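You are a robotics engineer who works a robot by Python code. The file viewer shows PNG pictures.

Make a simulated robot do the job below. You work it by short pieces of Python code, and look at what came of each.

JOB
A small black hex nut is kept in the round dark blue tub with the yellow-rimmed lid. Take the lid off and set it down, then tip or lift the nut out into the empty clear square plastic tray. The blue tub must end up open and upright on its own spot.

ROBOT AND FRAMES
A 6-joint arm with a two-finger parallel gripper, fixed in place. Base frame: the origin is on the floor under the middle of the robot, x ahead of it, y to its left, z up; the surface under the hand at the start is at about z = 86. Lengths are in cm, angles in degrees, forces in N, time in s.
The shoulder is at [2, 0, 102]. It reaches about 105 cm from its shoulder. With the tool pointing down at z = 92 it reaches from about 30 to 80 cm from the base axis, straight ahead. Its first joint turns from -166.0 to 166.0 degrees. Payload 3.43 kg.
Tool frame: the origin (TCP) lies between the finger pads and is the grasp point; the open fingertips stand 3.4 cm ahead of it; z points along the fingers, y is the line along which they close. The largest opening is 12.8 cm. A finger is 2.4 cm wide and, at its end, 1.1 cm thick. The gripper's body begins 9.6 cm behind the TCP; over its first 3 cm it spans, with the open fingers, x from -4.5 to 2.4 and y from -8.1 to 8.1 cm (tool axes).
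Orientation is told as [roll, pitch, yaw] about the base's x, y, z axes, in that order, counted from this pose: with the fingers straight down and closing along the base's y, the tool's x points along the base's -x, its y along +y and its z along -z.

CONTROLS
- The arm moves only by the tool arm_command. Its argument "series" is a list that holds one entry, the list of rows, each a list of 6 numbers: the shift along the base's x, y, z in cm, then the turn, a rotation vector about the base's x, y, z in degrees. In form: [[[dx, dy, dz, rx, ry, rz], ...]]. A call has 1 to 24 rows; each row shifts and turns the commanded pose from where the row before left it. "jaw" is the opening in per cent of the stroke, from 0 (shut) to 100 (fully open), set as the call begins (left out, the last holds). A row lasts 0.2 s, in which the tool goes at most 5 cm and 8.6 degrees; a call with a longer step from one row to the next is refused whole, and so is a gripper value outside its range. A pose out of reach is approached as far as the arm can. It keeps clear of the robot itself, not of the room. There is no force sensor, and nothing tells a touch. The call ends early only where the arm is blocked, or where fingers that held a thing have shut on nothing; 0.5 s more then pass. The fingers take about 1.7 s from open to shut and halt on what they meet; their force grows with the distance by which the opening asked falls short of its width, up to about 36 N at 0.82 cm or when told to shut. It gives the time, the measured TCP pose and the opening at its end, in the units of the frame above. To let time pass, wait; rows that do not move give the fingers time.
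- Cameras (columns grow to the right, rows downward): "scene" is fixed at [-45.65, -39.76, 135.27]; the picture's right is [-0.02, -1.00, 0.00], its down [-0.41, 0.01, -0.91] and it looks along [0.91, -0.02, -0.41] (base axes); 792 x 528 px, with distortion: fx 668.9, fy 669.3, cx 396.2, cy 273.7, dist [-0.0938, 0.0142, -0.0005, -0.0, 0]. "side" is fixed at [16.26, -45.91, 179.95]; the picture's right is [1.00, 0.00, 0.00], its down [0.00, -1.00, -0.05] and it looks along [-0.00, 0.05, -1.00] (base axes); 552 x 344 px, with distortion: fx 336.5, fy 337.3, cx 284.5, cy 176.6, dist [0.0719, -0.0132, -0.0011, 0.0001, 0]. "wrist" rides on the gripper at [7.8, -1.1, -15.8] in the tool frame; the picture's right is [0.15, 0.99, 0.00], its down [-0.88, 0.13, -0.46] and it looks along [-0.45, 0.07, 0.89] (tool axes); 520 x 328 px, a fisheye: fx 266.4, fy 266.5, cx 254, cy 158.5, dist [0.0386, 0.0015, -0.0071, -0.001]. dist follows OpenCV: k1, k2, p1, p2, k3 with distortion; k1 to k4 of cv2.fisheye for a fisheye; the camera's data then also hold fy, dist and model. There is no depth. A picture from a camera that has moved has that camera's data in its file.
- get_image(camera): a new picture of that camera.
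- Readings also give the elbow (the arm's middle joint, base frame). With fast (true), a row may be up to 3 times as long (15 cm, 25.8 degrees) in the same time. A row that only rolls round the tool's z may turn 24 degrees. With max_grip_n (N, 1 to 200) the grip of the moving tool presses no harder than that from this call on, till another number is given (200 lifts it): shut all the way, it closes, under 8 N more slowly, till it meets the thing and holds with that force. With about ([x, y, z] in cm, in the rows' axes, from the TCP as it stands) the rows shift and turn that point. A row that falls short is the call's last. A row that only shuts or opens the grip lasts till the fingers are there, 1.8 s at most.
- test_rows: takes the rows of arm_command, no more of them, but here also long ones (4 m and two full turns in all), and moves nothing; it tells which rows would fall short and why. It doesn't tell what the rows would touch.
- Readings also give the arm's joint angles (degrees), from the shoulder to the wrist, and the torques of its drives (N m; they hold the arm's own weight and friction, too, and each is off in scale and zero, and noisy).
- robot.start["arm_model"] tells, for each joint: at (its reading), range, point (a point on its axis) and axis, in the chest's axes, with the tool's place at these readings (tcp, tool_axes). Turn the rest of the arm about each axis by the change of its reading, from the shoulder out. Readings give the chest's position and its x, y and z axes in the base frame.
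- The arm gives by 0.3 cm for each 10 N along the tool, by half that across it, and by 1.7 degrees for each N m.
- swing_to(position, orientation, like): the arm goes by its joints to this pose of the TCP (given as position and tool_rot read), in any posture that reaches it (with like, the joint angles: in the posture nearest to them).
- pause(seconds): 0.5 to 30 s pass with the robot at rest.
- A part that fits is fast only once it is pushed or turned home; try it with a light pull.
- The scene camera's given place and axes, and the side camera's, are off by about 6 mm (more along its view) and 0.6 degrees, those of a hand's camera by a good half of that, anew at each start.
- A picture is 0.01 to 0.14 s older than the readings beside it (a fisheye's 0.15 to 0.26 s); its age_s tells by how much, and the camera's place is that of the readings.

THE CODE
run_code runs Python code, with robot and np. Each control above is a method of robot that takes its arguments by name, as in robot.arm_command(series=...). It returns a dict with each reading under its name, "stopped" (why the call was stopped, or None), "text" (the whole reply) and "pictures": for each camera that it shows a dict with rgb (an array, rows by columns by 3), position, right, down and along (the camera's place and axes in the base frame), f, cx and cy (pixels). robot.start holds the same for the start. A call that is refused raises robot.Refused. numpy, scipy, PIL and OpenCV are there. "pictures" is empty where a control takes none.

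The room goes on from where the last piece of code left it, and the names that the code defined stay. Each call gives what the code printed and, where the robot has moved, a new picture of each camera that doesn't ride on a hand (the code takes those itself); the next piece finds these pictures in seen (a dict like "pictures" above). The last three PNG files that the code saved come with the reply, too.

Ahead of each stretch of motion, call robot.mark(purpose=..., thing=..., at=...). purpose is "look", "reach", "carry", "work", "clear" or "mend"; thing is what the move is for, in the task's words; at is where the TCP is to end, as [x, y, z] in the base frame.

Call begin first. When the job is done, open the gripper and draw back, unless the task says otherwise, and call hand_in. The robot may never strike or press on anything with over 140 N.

Request:
begin()

```text
The code runs in /workdir/runs/start0.
clock: 0.0
position: [41.94, -35.06, 113.74]
tool_rot: [0.0, 0.0, -0.1]
opening: 12.81
joint angles: [41.3, 12.9, 0.0, 84.1, 0.1, 82.9, -41.3]
joint torques: [1.2, -18.54, 1.73, -8.34, -0.13, -0.01, 0.1]
elbow: [11.65, -8.45, 140.05]
chest position: [0.09, 0.03, 101.81]
chest axes: [[1.0, -0.0004, -0.0002], [0.0004, 1.0, 0.0], [0.0002, 0.0, 1.0]]
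at 0 s; pictures: scene, side
```

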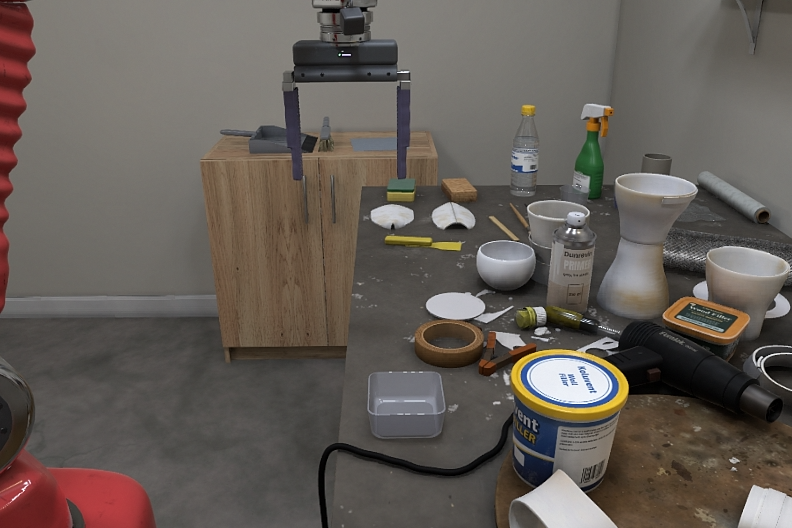

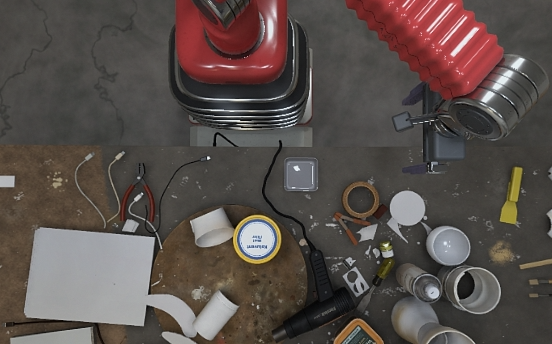

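```python
from PIL import Image
import cv2
print(robot.start.keys())
print(robot.start['arm_model'])
pics={c:robot.get_image(camera=c)['pictures'][c] for c in ['scene','side','wrist']}
for c,p in pics.items():
    print(c,{k:v for k,v in p.items() if k!='rgb'})
def crop(p,box,s,name):
    im=Image.fromarray(p['rgb']).crop(box)
    im=im.resize((int(im.width*s),int(im.height*s)),Image.BICUBIC); im.save(name)
crop(pics['scene'],(340,300,680,528),4,'a.png')
crop(pics['side'],(170,130,390,300),6,'b.png')
crop(pics['wrist'],(0,0,520,328),2,'c.png')
```

```text
dict_keys(['stopped', 'text', 'clock', 'position', 'tool_rot', 'opening', 'joint angles', 'joint torques', 'elbow', 'chest position', 'chest axes', 'pictures', 'arm_model'])
{'at': [41.34, 12.86, 0.0, 84.09, 0.05, 82.93, -41.3], 'range': [[-164.0, 164.0], [-84.0, 118.0], [0.0, 0.0], [2.0, 147.0], [-164.0, 164.0], [-115.0, 115.0], [-172.0, 172.0]], 'point': [[1.98, 0.0, -17.35], [1.97, 0.0, 0.15], [3.97, -1.76, 11.8], [11.55, -8.43, 38.1], [21.49, -17.18, 40.52], [41.85, -35.09, 37.22], [41.87, -35.09, 30.22]], 'axis': [[0.0002, 0.0, -1.0], [0.6606, 0.7508, 0.0002], [0.0, 0.0, 0.0], [0.6606, 0.7508, 0.0002], [0.7453, -0.6557, -0.1208], [0.6606, 0.7507, 0.0011], [0.0025, -0.0007, -1.0]], 'slides': [False, False, False, False, False, False, False], 'tcp': [41.91, -35.11, 12.12], 'tool_axes': [[-1.0, 0.0008, -0.0025], [0.0008, 1.0, -0.0007], [0.0025, -0.0007, -1.0]]}
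scene {'position': array([-45.65, -39.76, 135.27]), 'right': array([-0.0178, -0.9998,  0.    ]), 'down': array([-0.4096,  0.0073, -0.9122]), 'along': array([ 0.9121, -0.0163, -0.4097]), 'f': 668.9, 'cx': 396.2, 'cy': 273.7, 'fy': 669.3, 'dist': array([-0.0938,  0.0142, -0.0005, -0.    ,  0.    ]), 'model': 'radial', 'age_s': 0.134}
side {'position': array([ 16.26, -45.91, 179.95]), 'right': array([1.    , 0.0031, 0.    ]), 'down': array([ 0.0031, -0.9989, -0.0467]), 'along': array([-1.000e-04,  4.670e-02, -9.989e-01]), 'f': 336.5, 'cx': 284.5, 'cy': 176.6, 'fy': 337.3, 'dist': array([ 0.0719, -0.0132, -0.0011,  0.0001,  0.    ]), 'model': 'radial', 'age_s': 0.125}
wrist {'position': array([ 34.24, -36.18, 129.63]), 'right': array([-1.458e-01,  9.893e-01,  7.000e-04]), 'down': array([0.8804, 0.1295, 0.4564]), 'along': array([ 0.4513,  0.0671, -0.8898]), 'f': 266.4, 'cx': 254.0, 'cy': 158.5, 'fy': 266.5, 'dist': array([ 0.0386,  0.0015, -0.0071, -0.001 ]), 'model': 'fisheye', 'age_s': 0.18}
at 0 s; pictures: a.png, b.png, c.png
```

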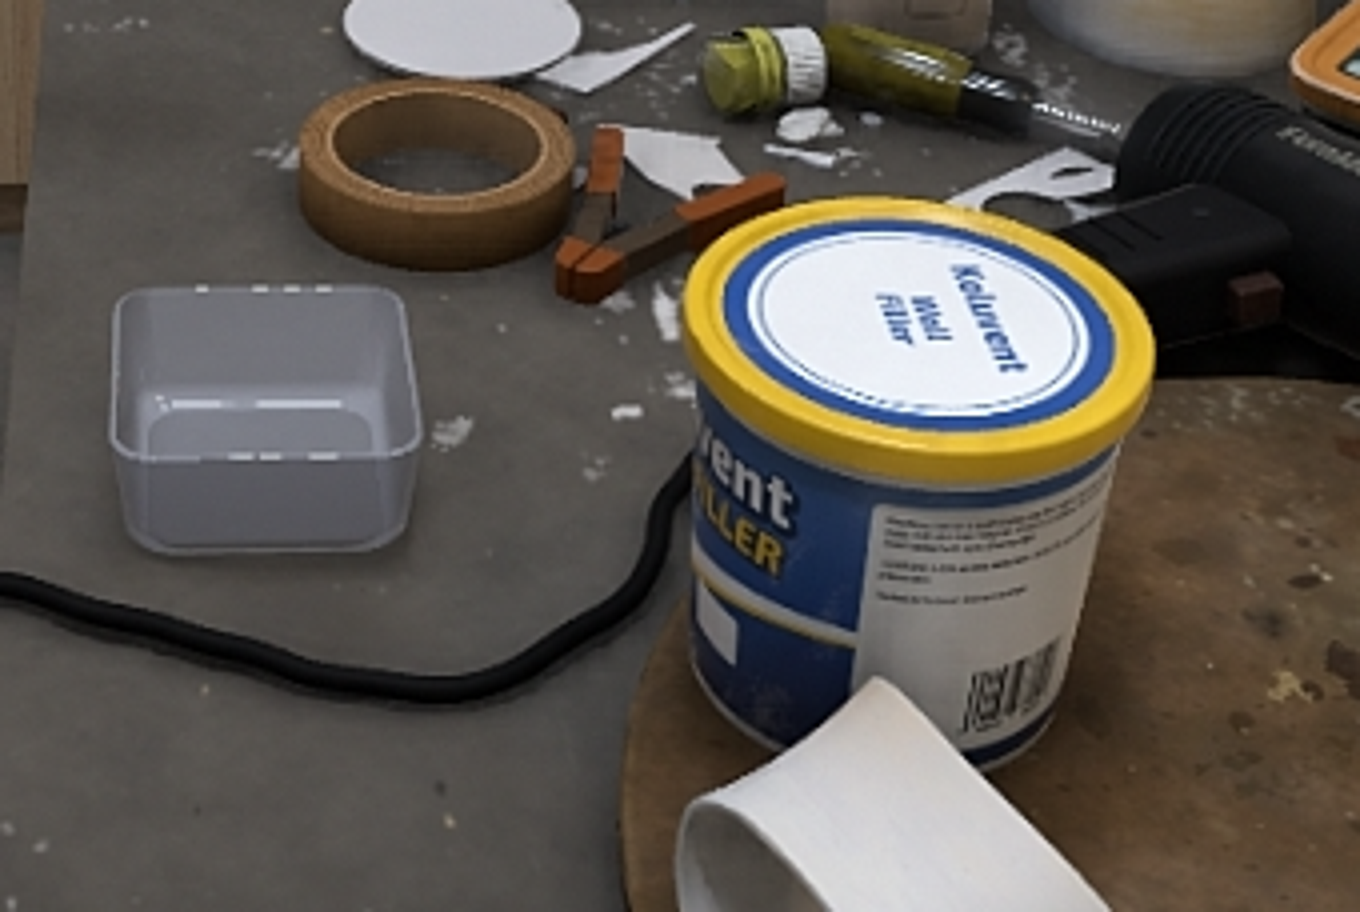

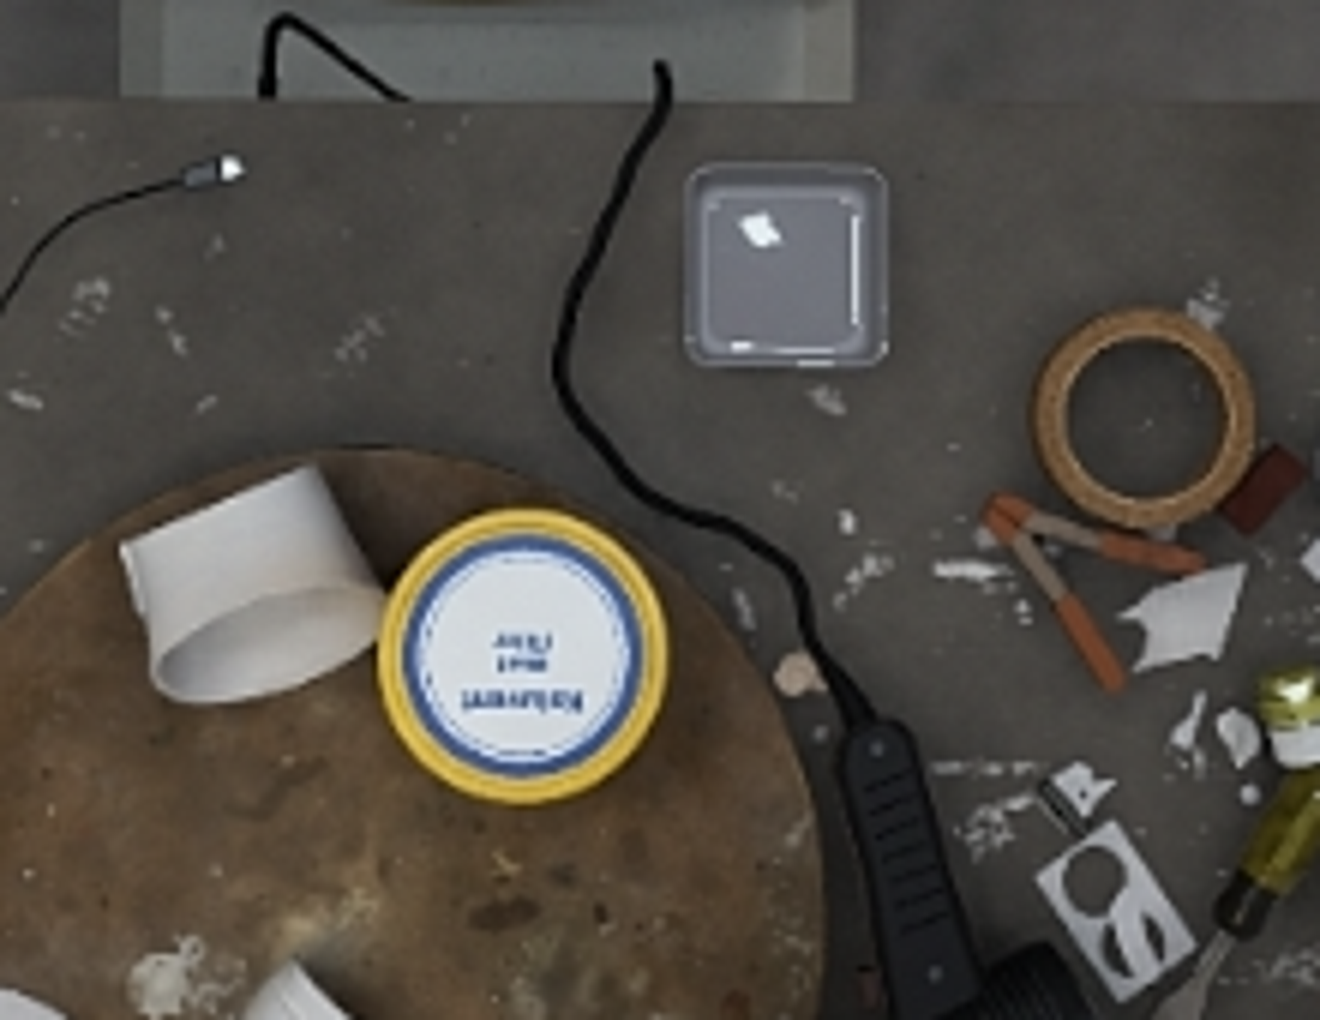

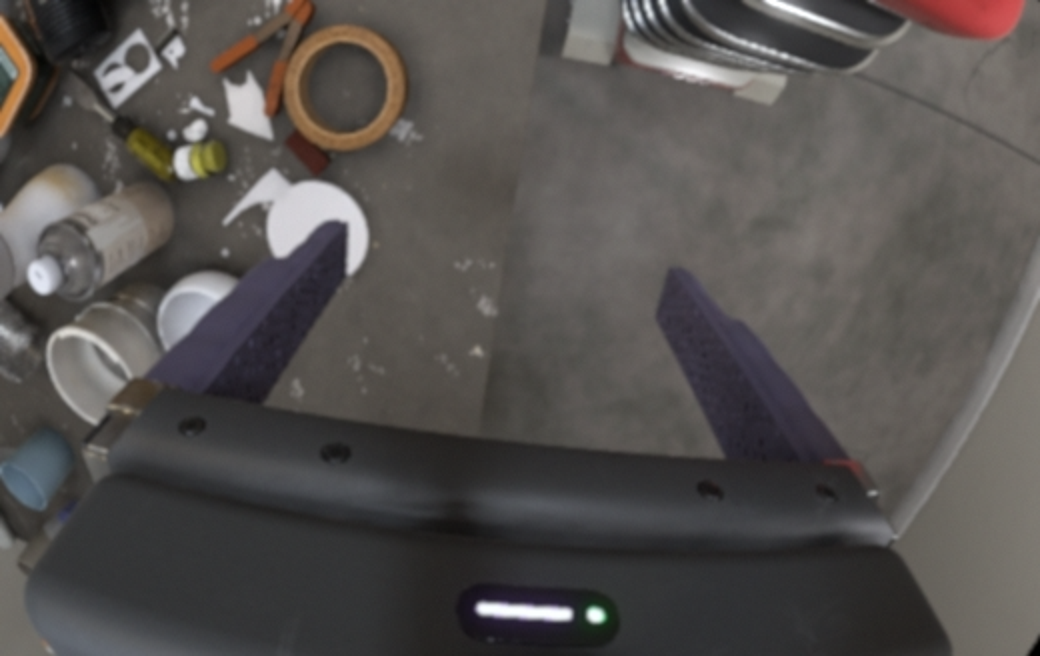

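```python
from scipy.optimize import least_squares
from scipy.spatial.transform import Rotation as Rot
def K(p): return np.array([[p['f'],0,p['cx']],[0,p['fy'],p['cy']],[0,0,1.]])
def RC(p): return np.array([p['right'],p['down'],p['along']],float)
def proj(p,P):
    P=np.atleast_2d(np.array(P,float)); Q=(P-p['position'])@RC(p).T
    if p['model']=='fisheye':
        return cv2.fisheye.projectPoints(Q.reshape(-1,1,3),np.zeros(3),np.zeros(3),K(p),np.array(p['dist'],float))[0].reshape(-1,2)
    return cv2.projectPoints(Q,np.zeros(3),np.zeros(3),K(p),np.array(p['dist'],float))[0].reshape(-1,2)
def ray(p,uv):
    uv=np.array(uv,float).reshape(-1,1,2)
    if p['model']=='fisheye': n=cv2.fisheye.undistortPoints(uv,K(p),np.array(p['dist'],float))
    else: n=cv2.undistortPoints(uv,K(p),np.array(p['dist'],float))
    n=n.reshape(-1,2); d=np.c_[n,np.ones(len(n))]@RC(p)
    return d/np.linalg.norm(d,axis=1)[:,None]
def atz(p,uv,z):
    d=ray(p,uv); t=(z-p['position'][2])/d[:,2]
    return np.squeeze(p['position']+d*t[:,None])
def tri(*obs):
    A=np.zeros((3,3));b=np.zeros(3)
    for p,uv in obs:
        d=ray(p,uv)[0];M=np.eye(3)-np.outer(d,d);A+=M;b+=M@p['position']
    X=np.linalg.solve(A,b)
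    return X,[np.linalg.norm(np.cross(X-p['position'],ray(p,uv)[0])) for p,uv in obs]
np.set_printoptions(precision=2,suppress=True,linewidth=150)
S,T,W=pics['scene'],pics['side'],pics['wrist']
a=lambda x,y:(340+(x+.5)/4-.5,300+(y+.5)/4-.5)
b=lambda x,y:(170+(x+.5)/6-.5,130+(y+.5)/6-.5)
c=lambda x,y:((x+.5)/2-.5,(y+.5)/2-.5)
print('lid c',tri((S,a(920,322)),(T,b(523,655))))
print('tape',tri((S,a(438,141)),(T,b(1145,417))),tri((S,a(438,141)),(W,c(345,87))),tri((T,b(1145,417)),(W,c(345,87))))
print('disc',tri((S,(455,305)),(T,(407,208))),tri((S,(455,305)),(W,c(318,230))))
print('tray corners')
for s,t in [((122,292),(880,172)),((395,292),(880,358)),((412,450),(692,358)),((118,452),(692,172))]:
    print(tri((S,a(*s)),(T,b(*t))))
print('spot',tri((S,a(452,430)),(T,b(828,400))),tri((S,a(626,411)),(T,b(848,521))))
crop(S,(490,335,650,510),7,'a.png')
crop(T,(0,100,552,344),3,'b.png')
crop(S,(0,0,792,528),2,'c.png')
```

```text
lid c (array([  9.56, -57.42,  98.79]), [np.float64(0.4679963228467623), np.float64(0.4679963228467769)])
tape (array([ 36.65, -48.17,  88.82]), [np.float64(0.5314645827054301), np.float64(0.5314645827054353)]) (array([ 37.42, -48.58,  88.28]), [np.float64(0.21684722123811848), np.float64(0.21684722123812517)]) (array([ 36.96, -47.82,  89.37]), [np.float64(0.40952634603247645), np.float64(0.4095263460324737)])
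disc (array([ 49.67, -50.45,  86.91]), [np.float64(0.42131867687212965), np.float64(0.4213186768721328)]) (array([ 49.98, -50.78,  86.68]), [np.float64(0.14031170755814945), np.float64(0.14031170755812933)])
tray corners
(array([ 24.69, -37.3 ,  90.36]), [np.float64(0.494422298832965), np.float64(0.49442229883297983)])
(array([ 24.65, -45.65,  90.27]), [np.float64(0.5948676048942936), np.float64(0.59486760489429)])
(array([ 16.32, -45.59,  90.34]), [np.float64(0.5095694662052518), np.float64(0.5095694662052367)])
(array([ 16.33, -37.33,  90.4 ]), [np.float64(0.49677592662164255), np.float64(0.49677592662164594)])
spot (array([ 22.61, -47.46,  86.51]), [np.float64(0.500701223743841), np.float64(0.5007012237438445)]) (array([ 23.51, -53.  ,  86.47]), [np.float64(0.5029579259101945), np.float64(0.5029579259102195)])
at 0 s; pictures: a.png, b.png, c.png
```

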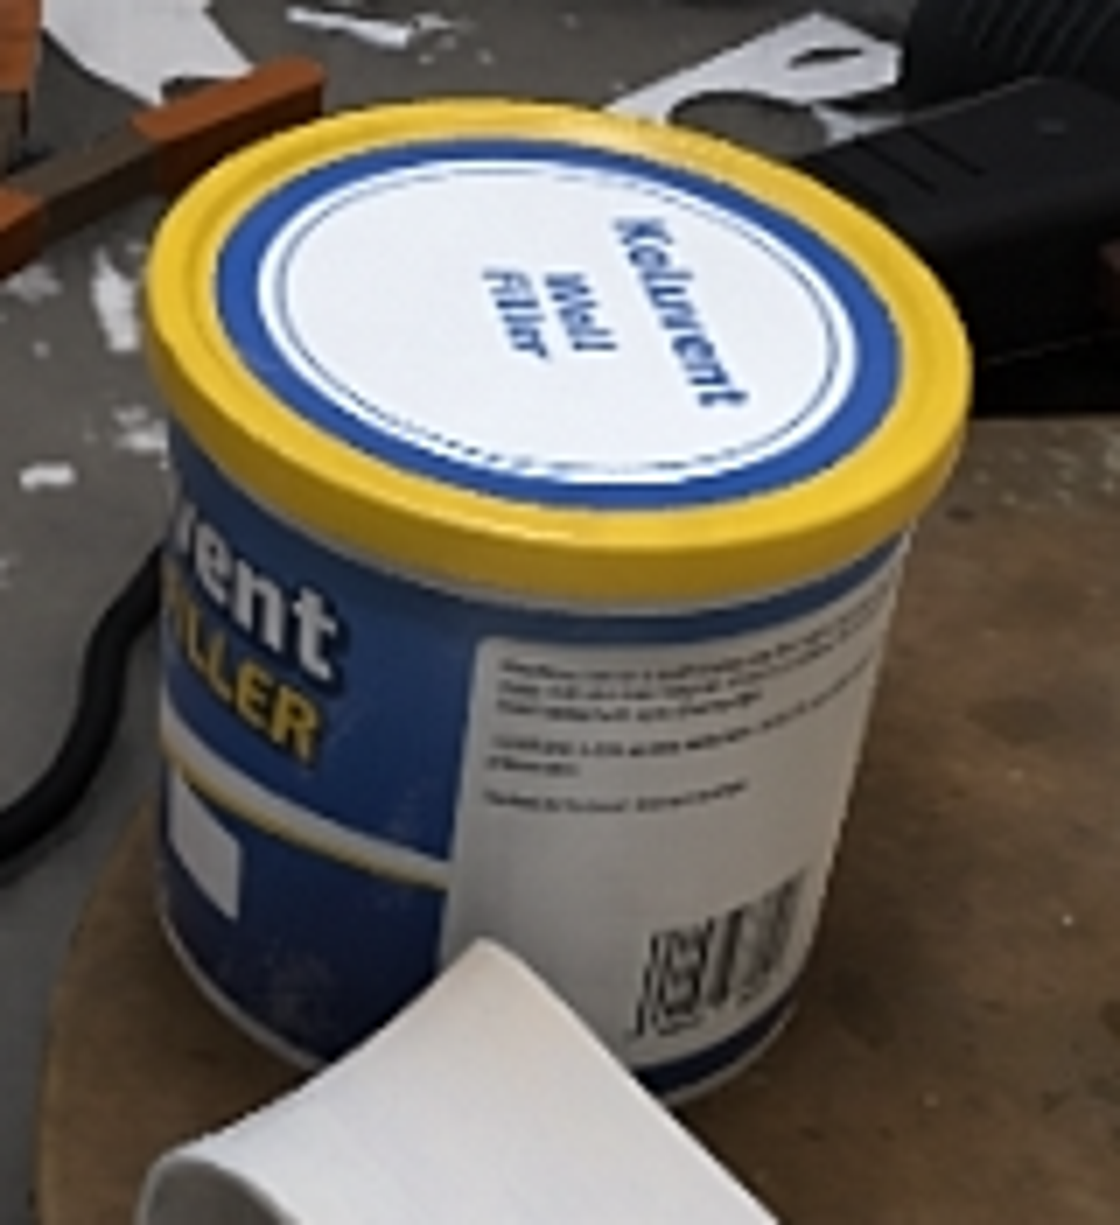

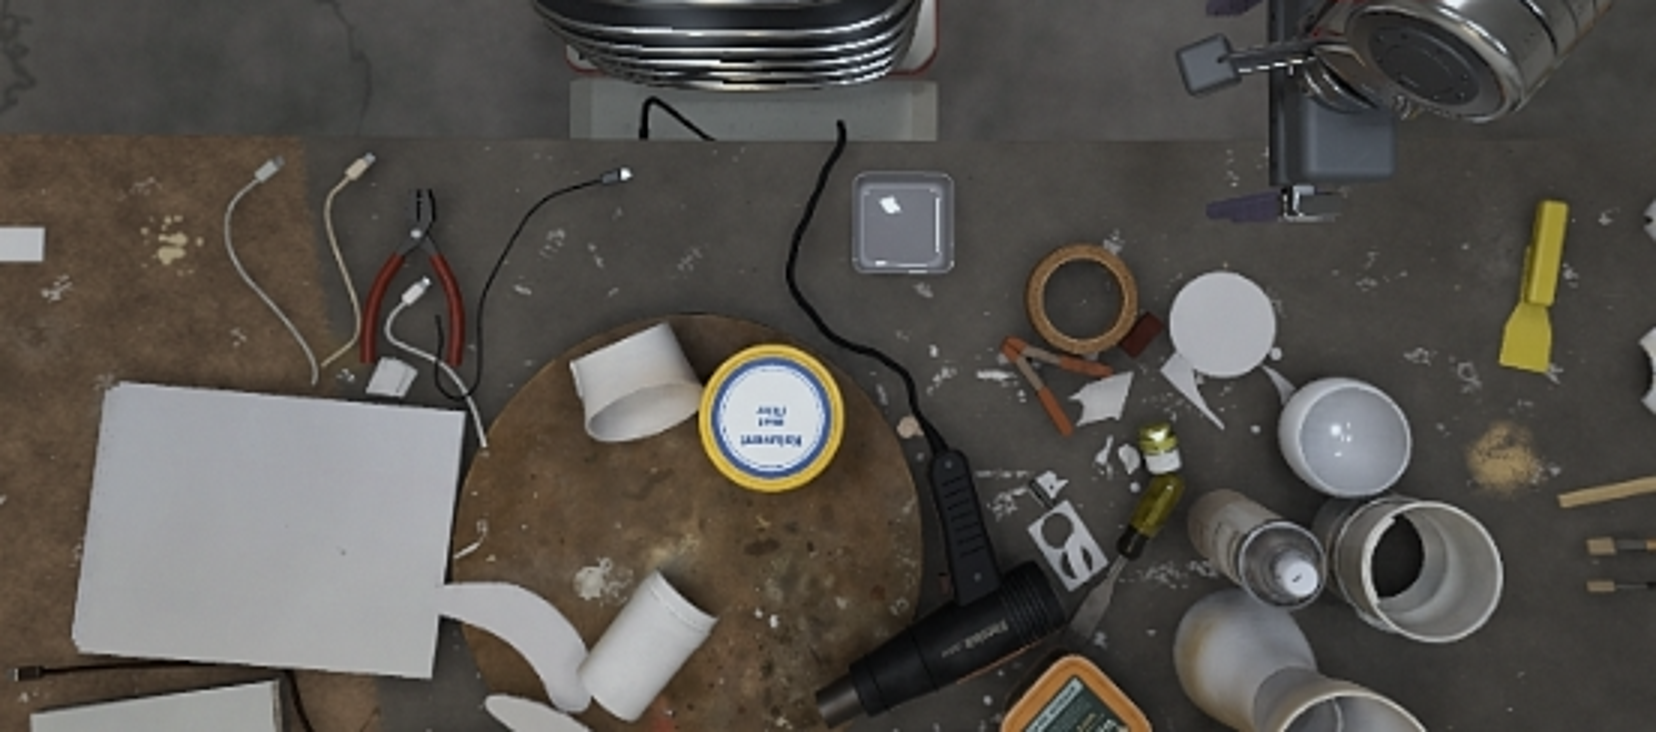

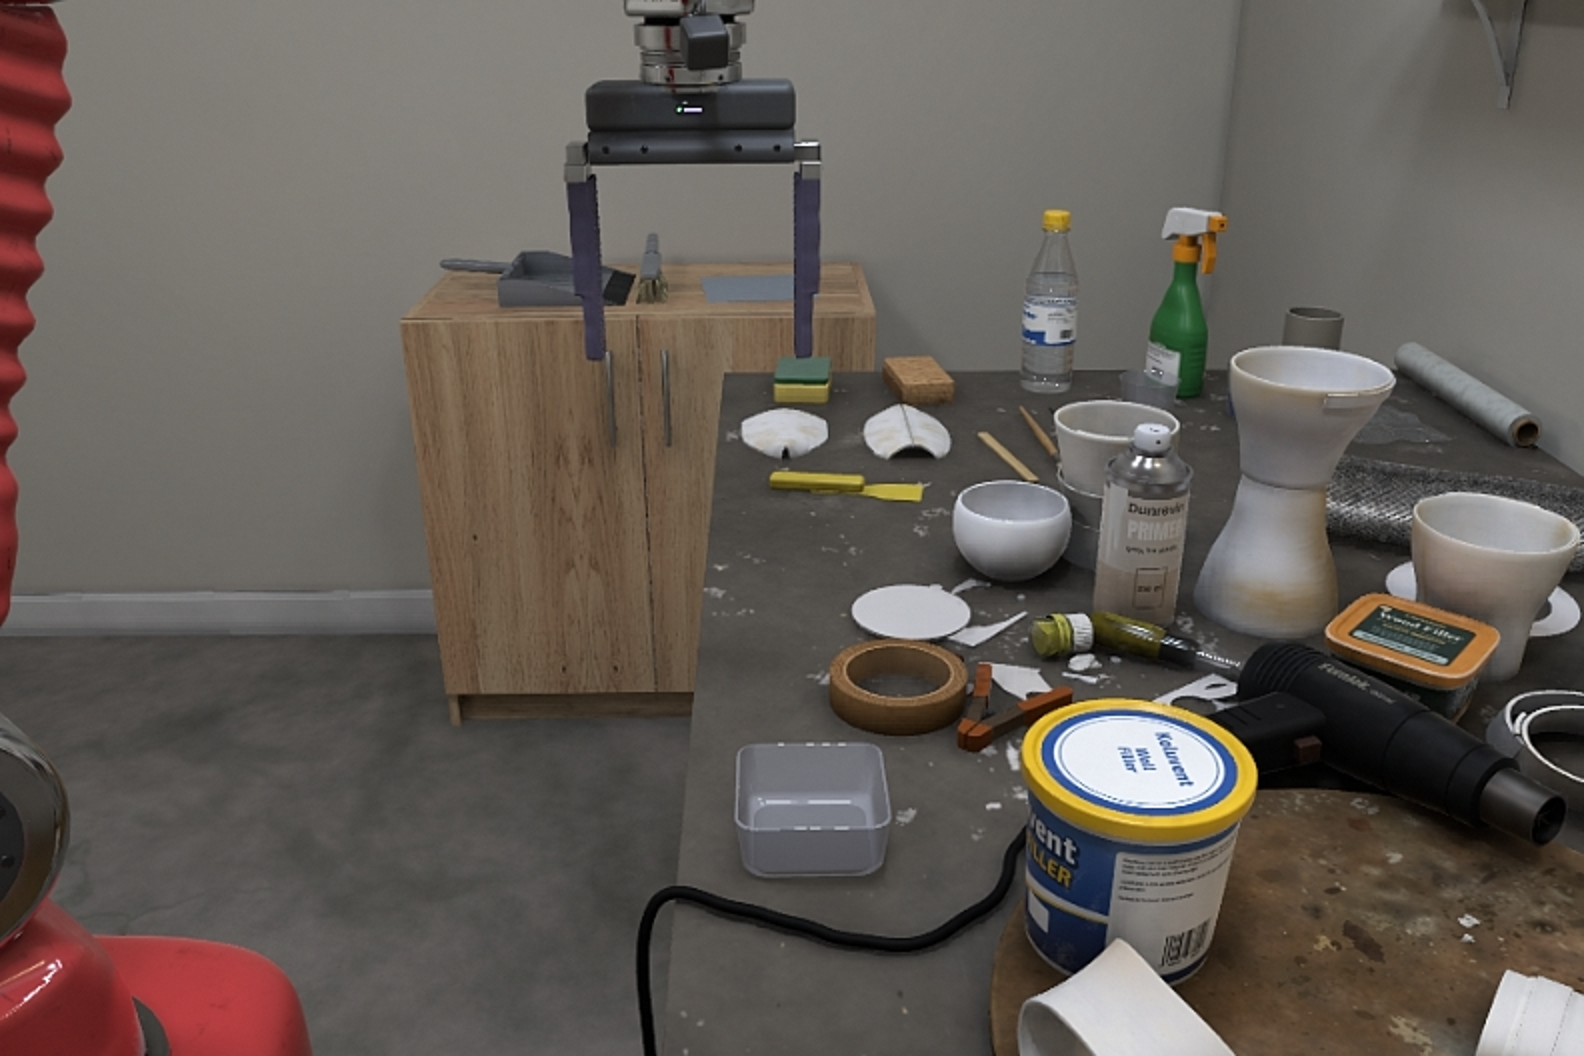

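```python
def circ(c,r,n=180):
    t=np.linspace(0,2*np.pi,n,endpoint=False); return np.c_[c[0]+r*np.cos(t),c[1]+r*np.sin(t),np.full(n,c[2])]
def contours(p,box,kind,s=6):
    im=cv2.resize(p['rgb'][box[1]:box[3],box[0]:box[2]].astype(np.float32),None,fx=s,fy=s,interpolation=cv2.INTER_CUBIC)
    m=kind(im).astype(np.uint8)
    cs,h=cv2.findContours(m,cv2.RETR_LIST,cv2.CHAIN_APPROX_NONE)
    cs=sorted(cs,key=cv2.contourArea,reverse=True)
    return [(c.reshape(-1,2)+.5)/s-.5+np.array(box[:2]) for c in cs[:3]]
yel=lambda im:(im[...,0]-im[...,2])>70
blu=lambda im:(im[...,2]-im[...,0])>-30
def fitc(P):
    A=np.c_[2*P[:,:2],np.ones(len(P))];x=np.linalg.lstsq(A,(P[:,:2]**2).sum(1),rcond=None)[0]
    r=np.sqrt(x[2]+x[0]**2+x[1]**2);return x[:2],round(r,3),round(np.std(np.linalg.norm(P[:,:2]-x[:2],axis=1)),3)
cS=contours(S,(500,340,640,430),yel);cT=contours(T,(225,208,290,270),yel)
for z in [98,98.5,99,99.5]:
    print(z,'S in',fitc(atz(S,cS[1],z)),'T in',fitc(atz(T,cT[1],z)),'T out',fitc(atz(T,cT[0],z)))
tips=np.array([[41.94,-35.06+6.95,110.34],[41.94,-35.06-6.95,110.34]])
print(proj(S,tips)*2,proj(T,tips),proj(W,tips)*2)
def over(p,box,s,curves,name,pts=None):
    im=np.array(Image.fromarray(p['rgb']).crop(box).resize((int((box[2]-box[0])*s),int((box[3]-box[1])*s)),Image.BICUBIC))
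    for C in curves:
        for u in (proj(p,C)-np.array(box[:2])+.5)*s-.5:
            cv2.circle(im,(int(round(u[0])),int(round(u[1]))),1,(255,0,0),-1)
    Image.fromarray(im).save(name)
def fingers(pos,R,op):
    cs=[]
    for sg in (1,-1):
        q=np.array([[-1.2,sg*op/2,3.4],[1.2,sg*op/2,3.4],[1.2,sg*(op/2+1.1),3.4],[-1.2,sg*(op/2+1.1),3.4],[-1.2,sg*op/2,3.4]])
        cs.append(np.vstack([np.linspace(q[i],q[i+1],10) for i in range(4)])@R.T+pos)
    return cs
R0=np.diag([-1,1,-1.])
F=fingers(np.array([41.94,-35.06,113.74]),R0,12.8)
over(S,(270,60,430,200),6,F,'a.png')
over(T,(385,70,475,185),8,F,'b.png')
over(W,(60,80,460,260),3.5,F,'c.png')
```

```text
98 S in (array([ 10.96, -58.27]), np.float64(4.989), np.float64(0.035)) T in (array([  9.6 , -57.06]), np.float64(5.001), np.float64(0.016)) T out (array([  9.57, -57.12]), np.float64(5.855), np.float64(0.03))
98.5 S in (array([ 10.21, -58.02]), np.float64(4.922), np.float64(0.034)) T in (array([  9.64, -56.99]), np.float64(4.97), np.float64(0.016)) T out (array([  9.61, -57.05]), np.float64(5.819), np.float64(0.03))
99 S in (array([  9.45, -57.77]), np.float64(4.855), np.float64(0.034)) T in (array([  9.68, -56.92]), np.float64(4.94), np.float64(0.016)) T out (array([  9.65, -56.98]), np.float64(5.783), np.float64(0.03))
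99.5 S in (array([  8.69, -57.52]), np.float64(4.788), np.float64(0.033)) T in (array([  9.72, -56.85]), np.float64(4.909), np.float64(0.016)) T out (array([  9.69, -56.91]), np.float64(5.747), np.float64(0.03))
[[596.65 353.82]
 [802.63 352.44]] [[409.15 106.38]
 [409.71 173.79]] [[675.13 293.08]
 [333.08 246.54]]
at 0 s; pictures: a.png, b.png, c.png
```

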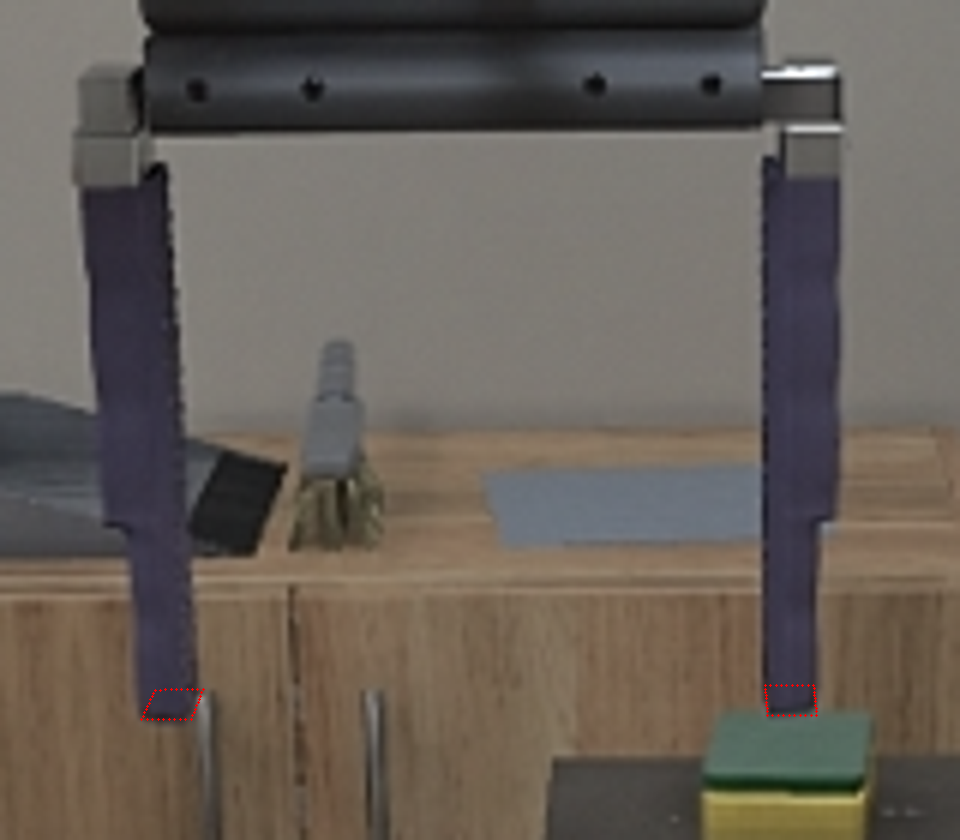

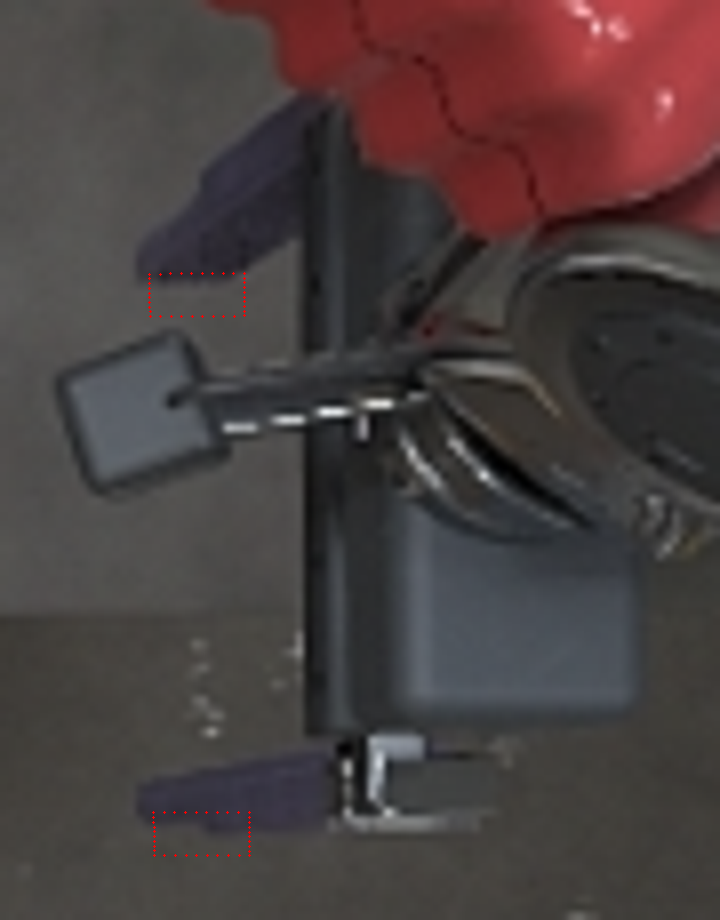

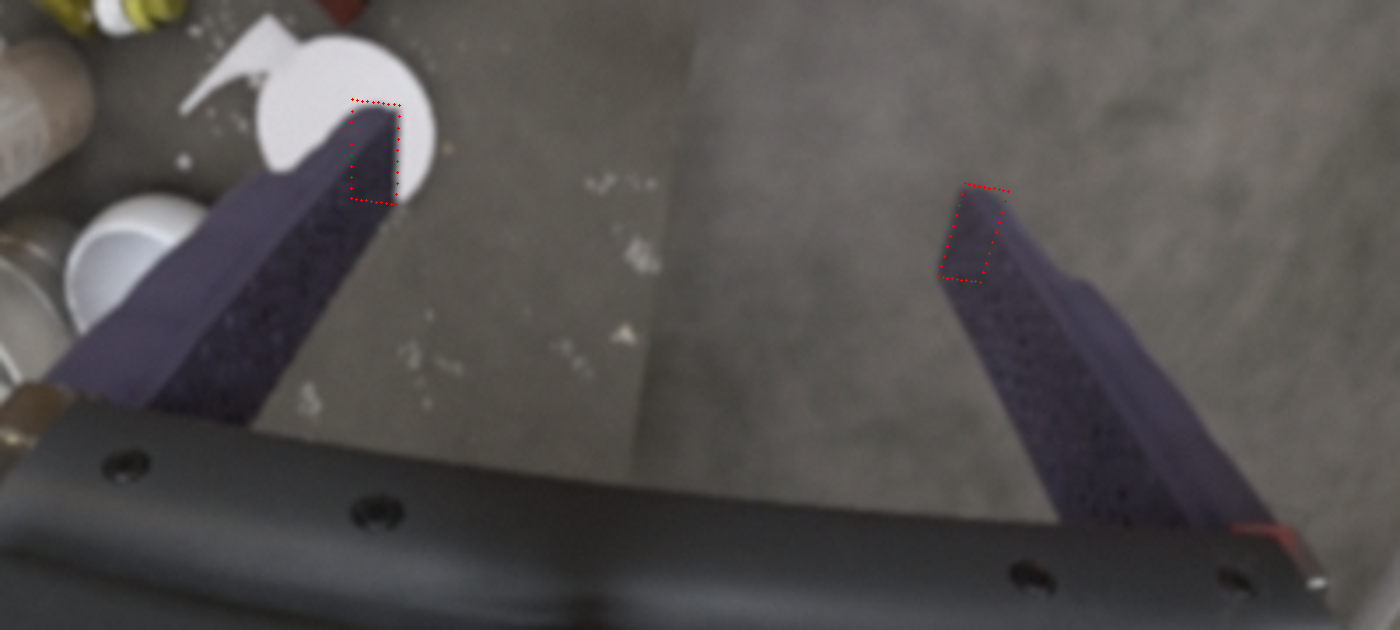

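```python
st=dict(robot.start)
def RT(rot): return Rot.from_euler('xyz',rot,degrees=True).as_matrix()@R0
def prof(n):
    t=np.linspace(0,1,n+1); return (1-np.cos(np.pi*t))/2
def rows_to(pos,rot=None,v=3.0,n=None,via=None,w=6.0):
    p0=np.array(st['position'],float); pos=np.array(pos,float)
    rv=np.zeros(3) if rot is None else np.degrees((Rot.from_euler('xyz',rot,degrees=True)*Rot.from_euler('xyz',st['tool_rot'],degrees=True).inv()).as_rotvec())
    P=np.array([p0]+[np.array(x,float) for x in (via or [])]+[pos])
    if via:
        for _ in range(5):
            Q=[P[0]]
            for i in range(len(P)-1):
                if i>0: Q.append(.75*P[i]+.25*P[i+1])
                if i<len(P)-2: Q.append(.25*P[i]+.75*P[i+1])
            Q.append(P[-1]);P=np.array(Q)
    L=np.r_[0,np.cumsum(np.linalg.norm(np.diff(P,axis=0),axis=1))]
    if n is None: n=int(max(2,np.ceil(L[-1]*np.pi/2/v),np.ceil(np.linalg.norm(rv)*np.pi/2/w)))
    n=min(n,24); s=prof(n)
    X=np.c_[[np.interp(s*L[-1],L,P[:,k]) for k in range(3)]].T
    return np.c_[np.diff(X,axis=0),np.outer(np.diff(s),rv)].round(4).tolist()
def cmd(rows,**k):
    global st
    r=robot.arm_command(series=[rows],**k); st=r
    print({x:r[x] for x in ['stopped','clock','position','tool_rot','opening','joint angles','joint torques']})
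    return r
def go(pos,rot=None,v=3.0,n=None,via=None,**k): return cmd(rows_to(pos,rot,v,n,via),**k)
def img(c): return robot.get_image(camera=c)['pictures'][c]
rows=rows_to([9.8,-57.9,106.5],[0,0,0],v=4,via=[[13,-55.6,111]])
print(robot.test_rows(series=[rows])['text'])
robot.mark(purpose='reach',thing='yellow-rimmed lid',at=[9.8,-57.9,101.2])
cmd(rows,jaw=100)
W1=img('wrist');S1=img('scene')
F=fingers(np.array(st['position']),RT(st['tool_rot']),st['opening'])
cv=[circ([9.8,-57.9,98.8],4.9),circ([9.8,-57.9,98.8],5.8)]
over(W1,(0,0,520,328),3,F+cv,'a.png')
over(S1,(470,270,670,510),5,F+cv,'b.png')
```

```text
every row is in reach
{'stopped': None, 'clock': 4.5, 'position': [9.82, -58.04, 106.72], 'tool_rot': [0.0, 0.0, -0.1], 'opening': 12.81, 'joint angles': [82.3, 21.8, 0.0, 81.8, 0.1, 76.3, -82.3], 'joint torques': [0.94, -22.18, 1.65, -8.61, -0.17, 0.1, 0.14]}
at 4 s; pictures: scene, side, a.png, b.png
```

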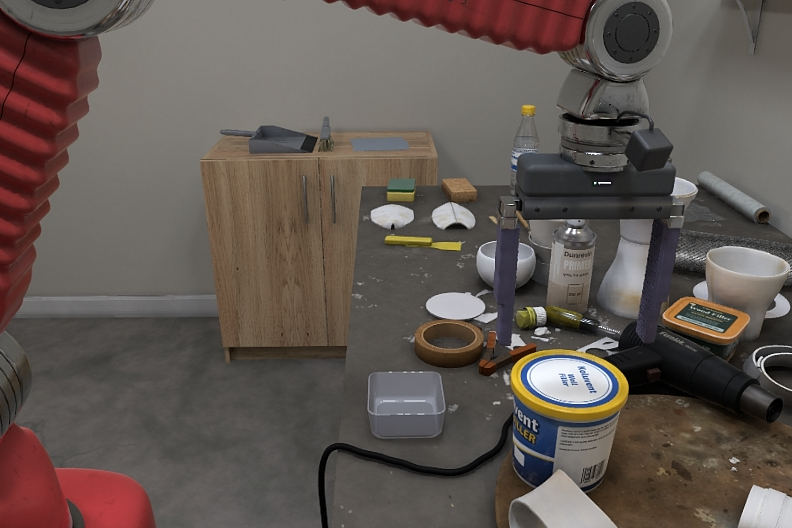

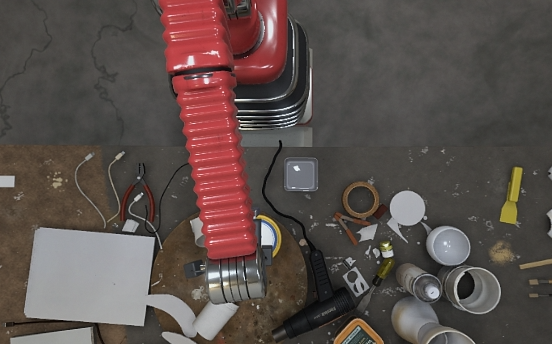

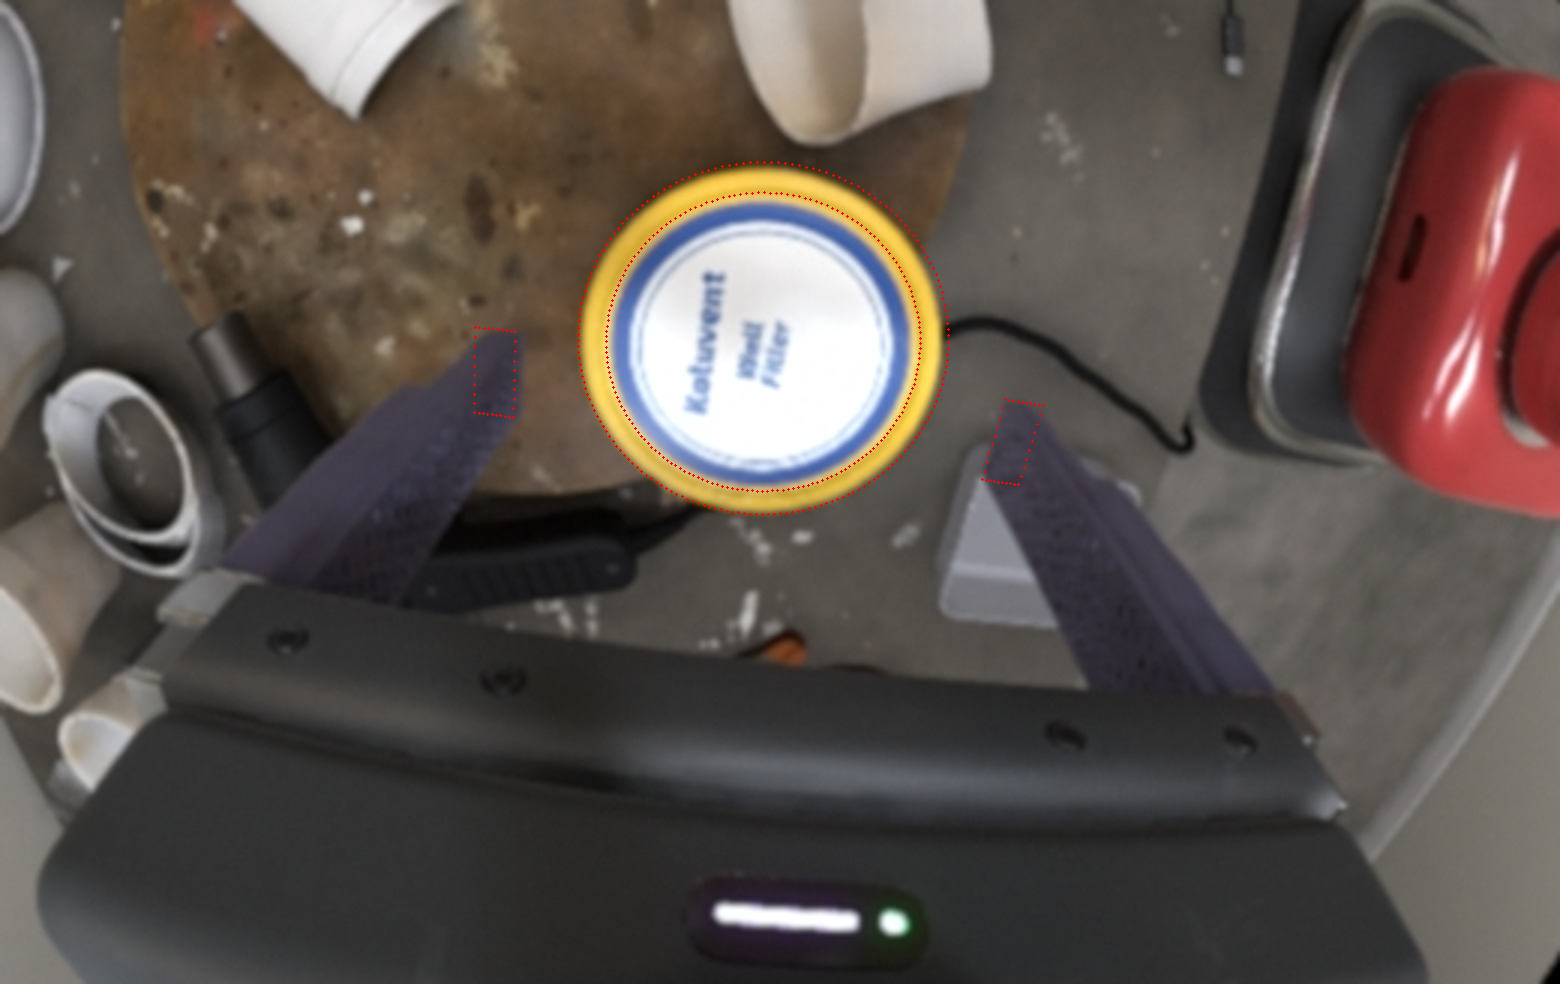

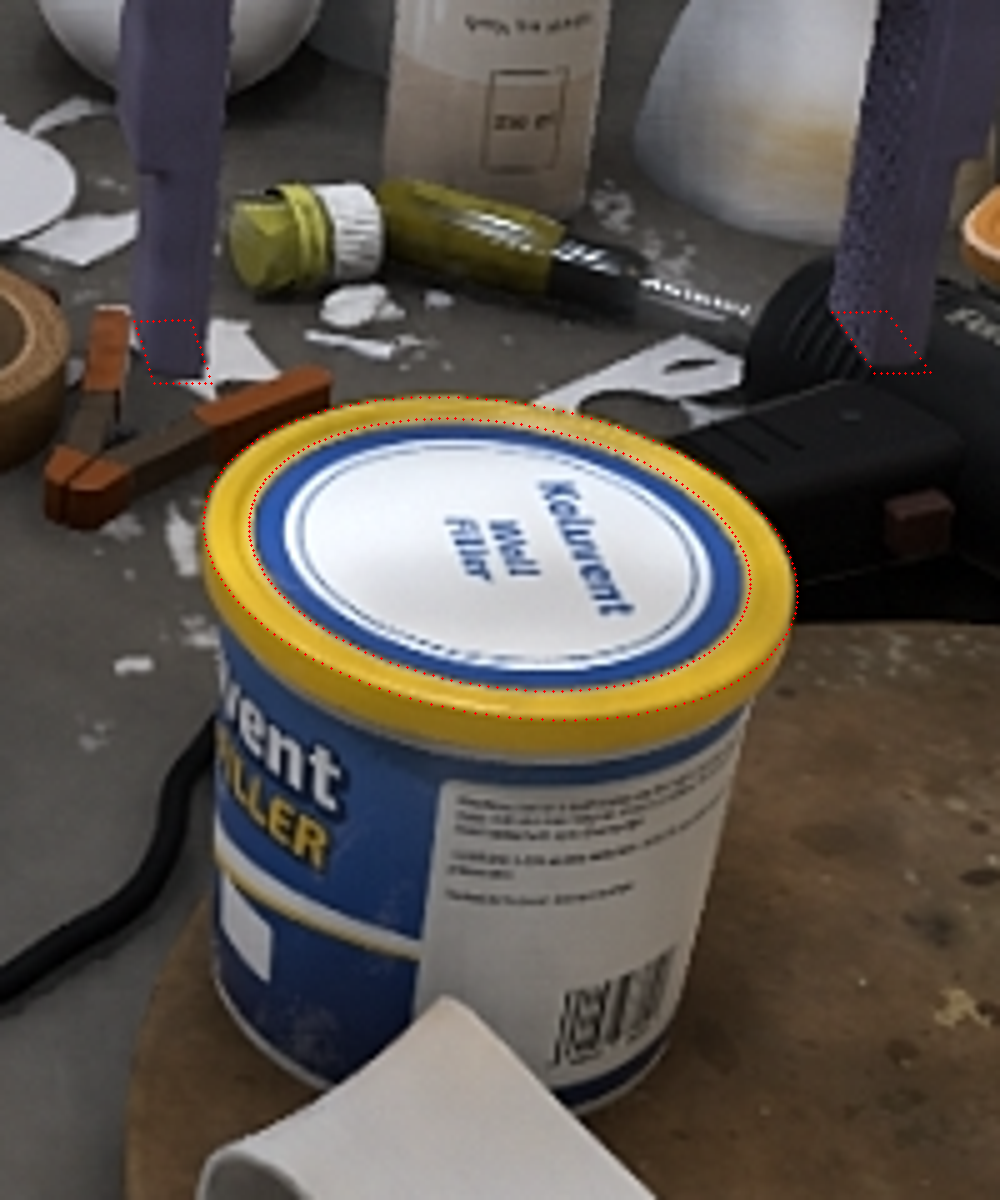

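```python
wh=lambda im:(im[...,0]>150)&(im[...,2]>150)
bl=lambda im:(im[...,2]-im[...,0])>0
def outer(p,box,kind):
    return contours(p,box,kind)[0]
kS=outer(S1,(510,350,630,415),lambda im:((im[...,2]-im[...,0])>-25)&(im[...,2]>85))
kW=outer(W1,(198,60,312,168),lambda im:((im[...,2]-im[...,0])>-25)&(im[...,2]>120))
for z in [98.2,98.5,98.8,99.1]:
    print(z,fitc(atz(S1,cS[1],z)),fitc(atz(S1,kS,z)),fitc(atz(W1,kW,z)))
w3=lambda x,y:((x+.5)/3-.5,(y+.5)/3-.5)
print('bench',tri((S,a(452,430)),(W1,w3(905,535))),tri((S,a(626,411)),(W1,w3(802,537))))
print('board',tri((S,(733.5,459.5)),(W1,w3(351,225))),tri((S,a(1290,685)),(W1,w3(524,215))))
print('board spots',atz(W1,w3(351,225),87),atz(W1,w3(524,215),87))
print('cone top',tri((S,a(878,680)),(W1,w3(815,143))))
print('cable end',atz(W1,w3(1235,70),86.3),'cord',atz(W1,[w3(985,322),w3(1040,345),w3(1180,445)],86.6),'board edge',atz(W1,[w3(970,110),w3(950,210)],87))
print('edge',atz(W1,[w3(1298,10),w3(1200,380)],86.3))
spot=[3.0,-42.3,86.3]
over(W1,(200,0,520,200),4,[circ(spot,5.8)],'a.png')
over(S1,(300,330,670,528),4,[circ(spot,5.8),circ([9.9,-57.9,97.6],5.8),circ([9.9,-57.9,87.2],5.0)],'b.png')
over(T,(150,120,350,320),5,[circ(np.array(spot)+[-.3,1,0],5.8),circ([10,-71,87],5.8)],'c.png')
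```

```text
98.2 (array([ 10.66, -58.17]), np.float64(4.962), np.float64(0.034)) (array([ 10.65, -58.16]), np.float64(4.856), np.float64(0.028)) (array([ 10.06, -57.95]), np.float64(4.785), np.float64(0.008))
98.5 (array([ 10.21, -58.02]), np.float64(4.922), np.float64(0.034)) (array([ 10.2 , -58.01]), np.float64(4.817), np.float64(0.028)) (array([  9.96, -57.96]), np.float64(4.726), np.float64(0.008))
98.8 (array([  9.75, -57.87]), np.float64(4.881), np.float64(0.034)) (array([  9.74, -57.86]), np.float64(4.778), np.float64(0.028)) (array([  9.86, -57.97]), np.float64(4.667), np.float64(0.008))
99.1 (array([  9.29, -57.72]), np.float64(4.841), np.float64(0.034)) (array([  9.28, -57.71]), np.float64(4.738), np.float64(0.027)) (array([  9.76, -57.99]), np.float64(4.607), np.float64(0.008))
bench (array([ 23.13, -48.12,  86.  ]), [np.float64(0.1194182858219027), np.float64(0.11941828582190755)]) (array([ 23.94, -53.67,  86.09]), [np.float64(0.07752174435766356), np.float64(0.07752174435766547)])
board (array([  9.42, -77.14,  88.16]), [np.float64(0.12651287471426084), np.float64(0.12651287471425426)]) (array([  8.42, -68.78,  87.87]), [np.float64(0.11900373739279863), np.float64(0.11900373739281828)])
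board spots [  9.69 -77.61  87.  ] [  8.62 -68.9   87.  ]
cone top (array([  3.76, -56.55,  92.34]), [np.float64(0.35734883427349495), np.float64(0.3573488342735107)])
cable end [ -4.06 -37.4   86.3 ] cord [[ 10.7  -47.15  86.6 ]
 [ 11.32 -44.12  86.6 ]
 [ 15.23 -34.47  86.6 ]] board edge [[  1.23 -50.1   87.  ]
 [  5.77 -50.09  87.  ]]
edge [[ -8.17 -34.51  86.3 ]
 [ 11.55 -34.46  86.3 ]]
at 4 s; pictures: a.png, b.png, c.png
```

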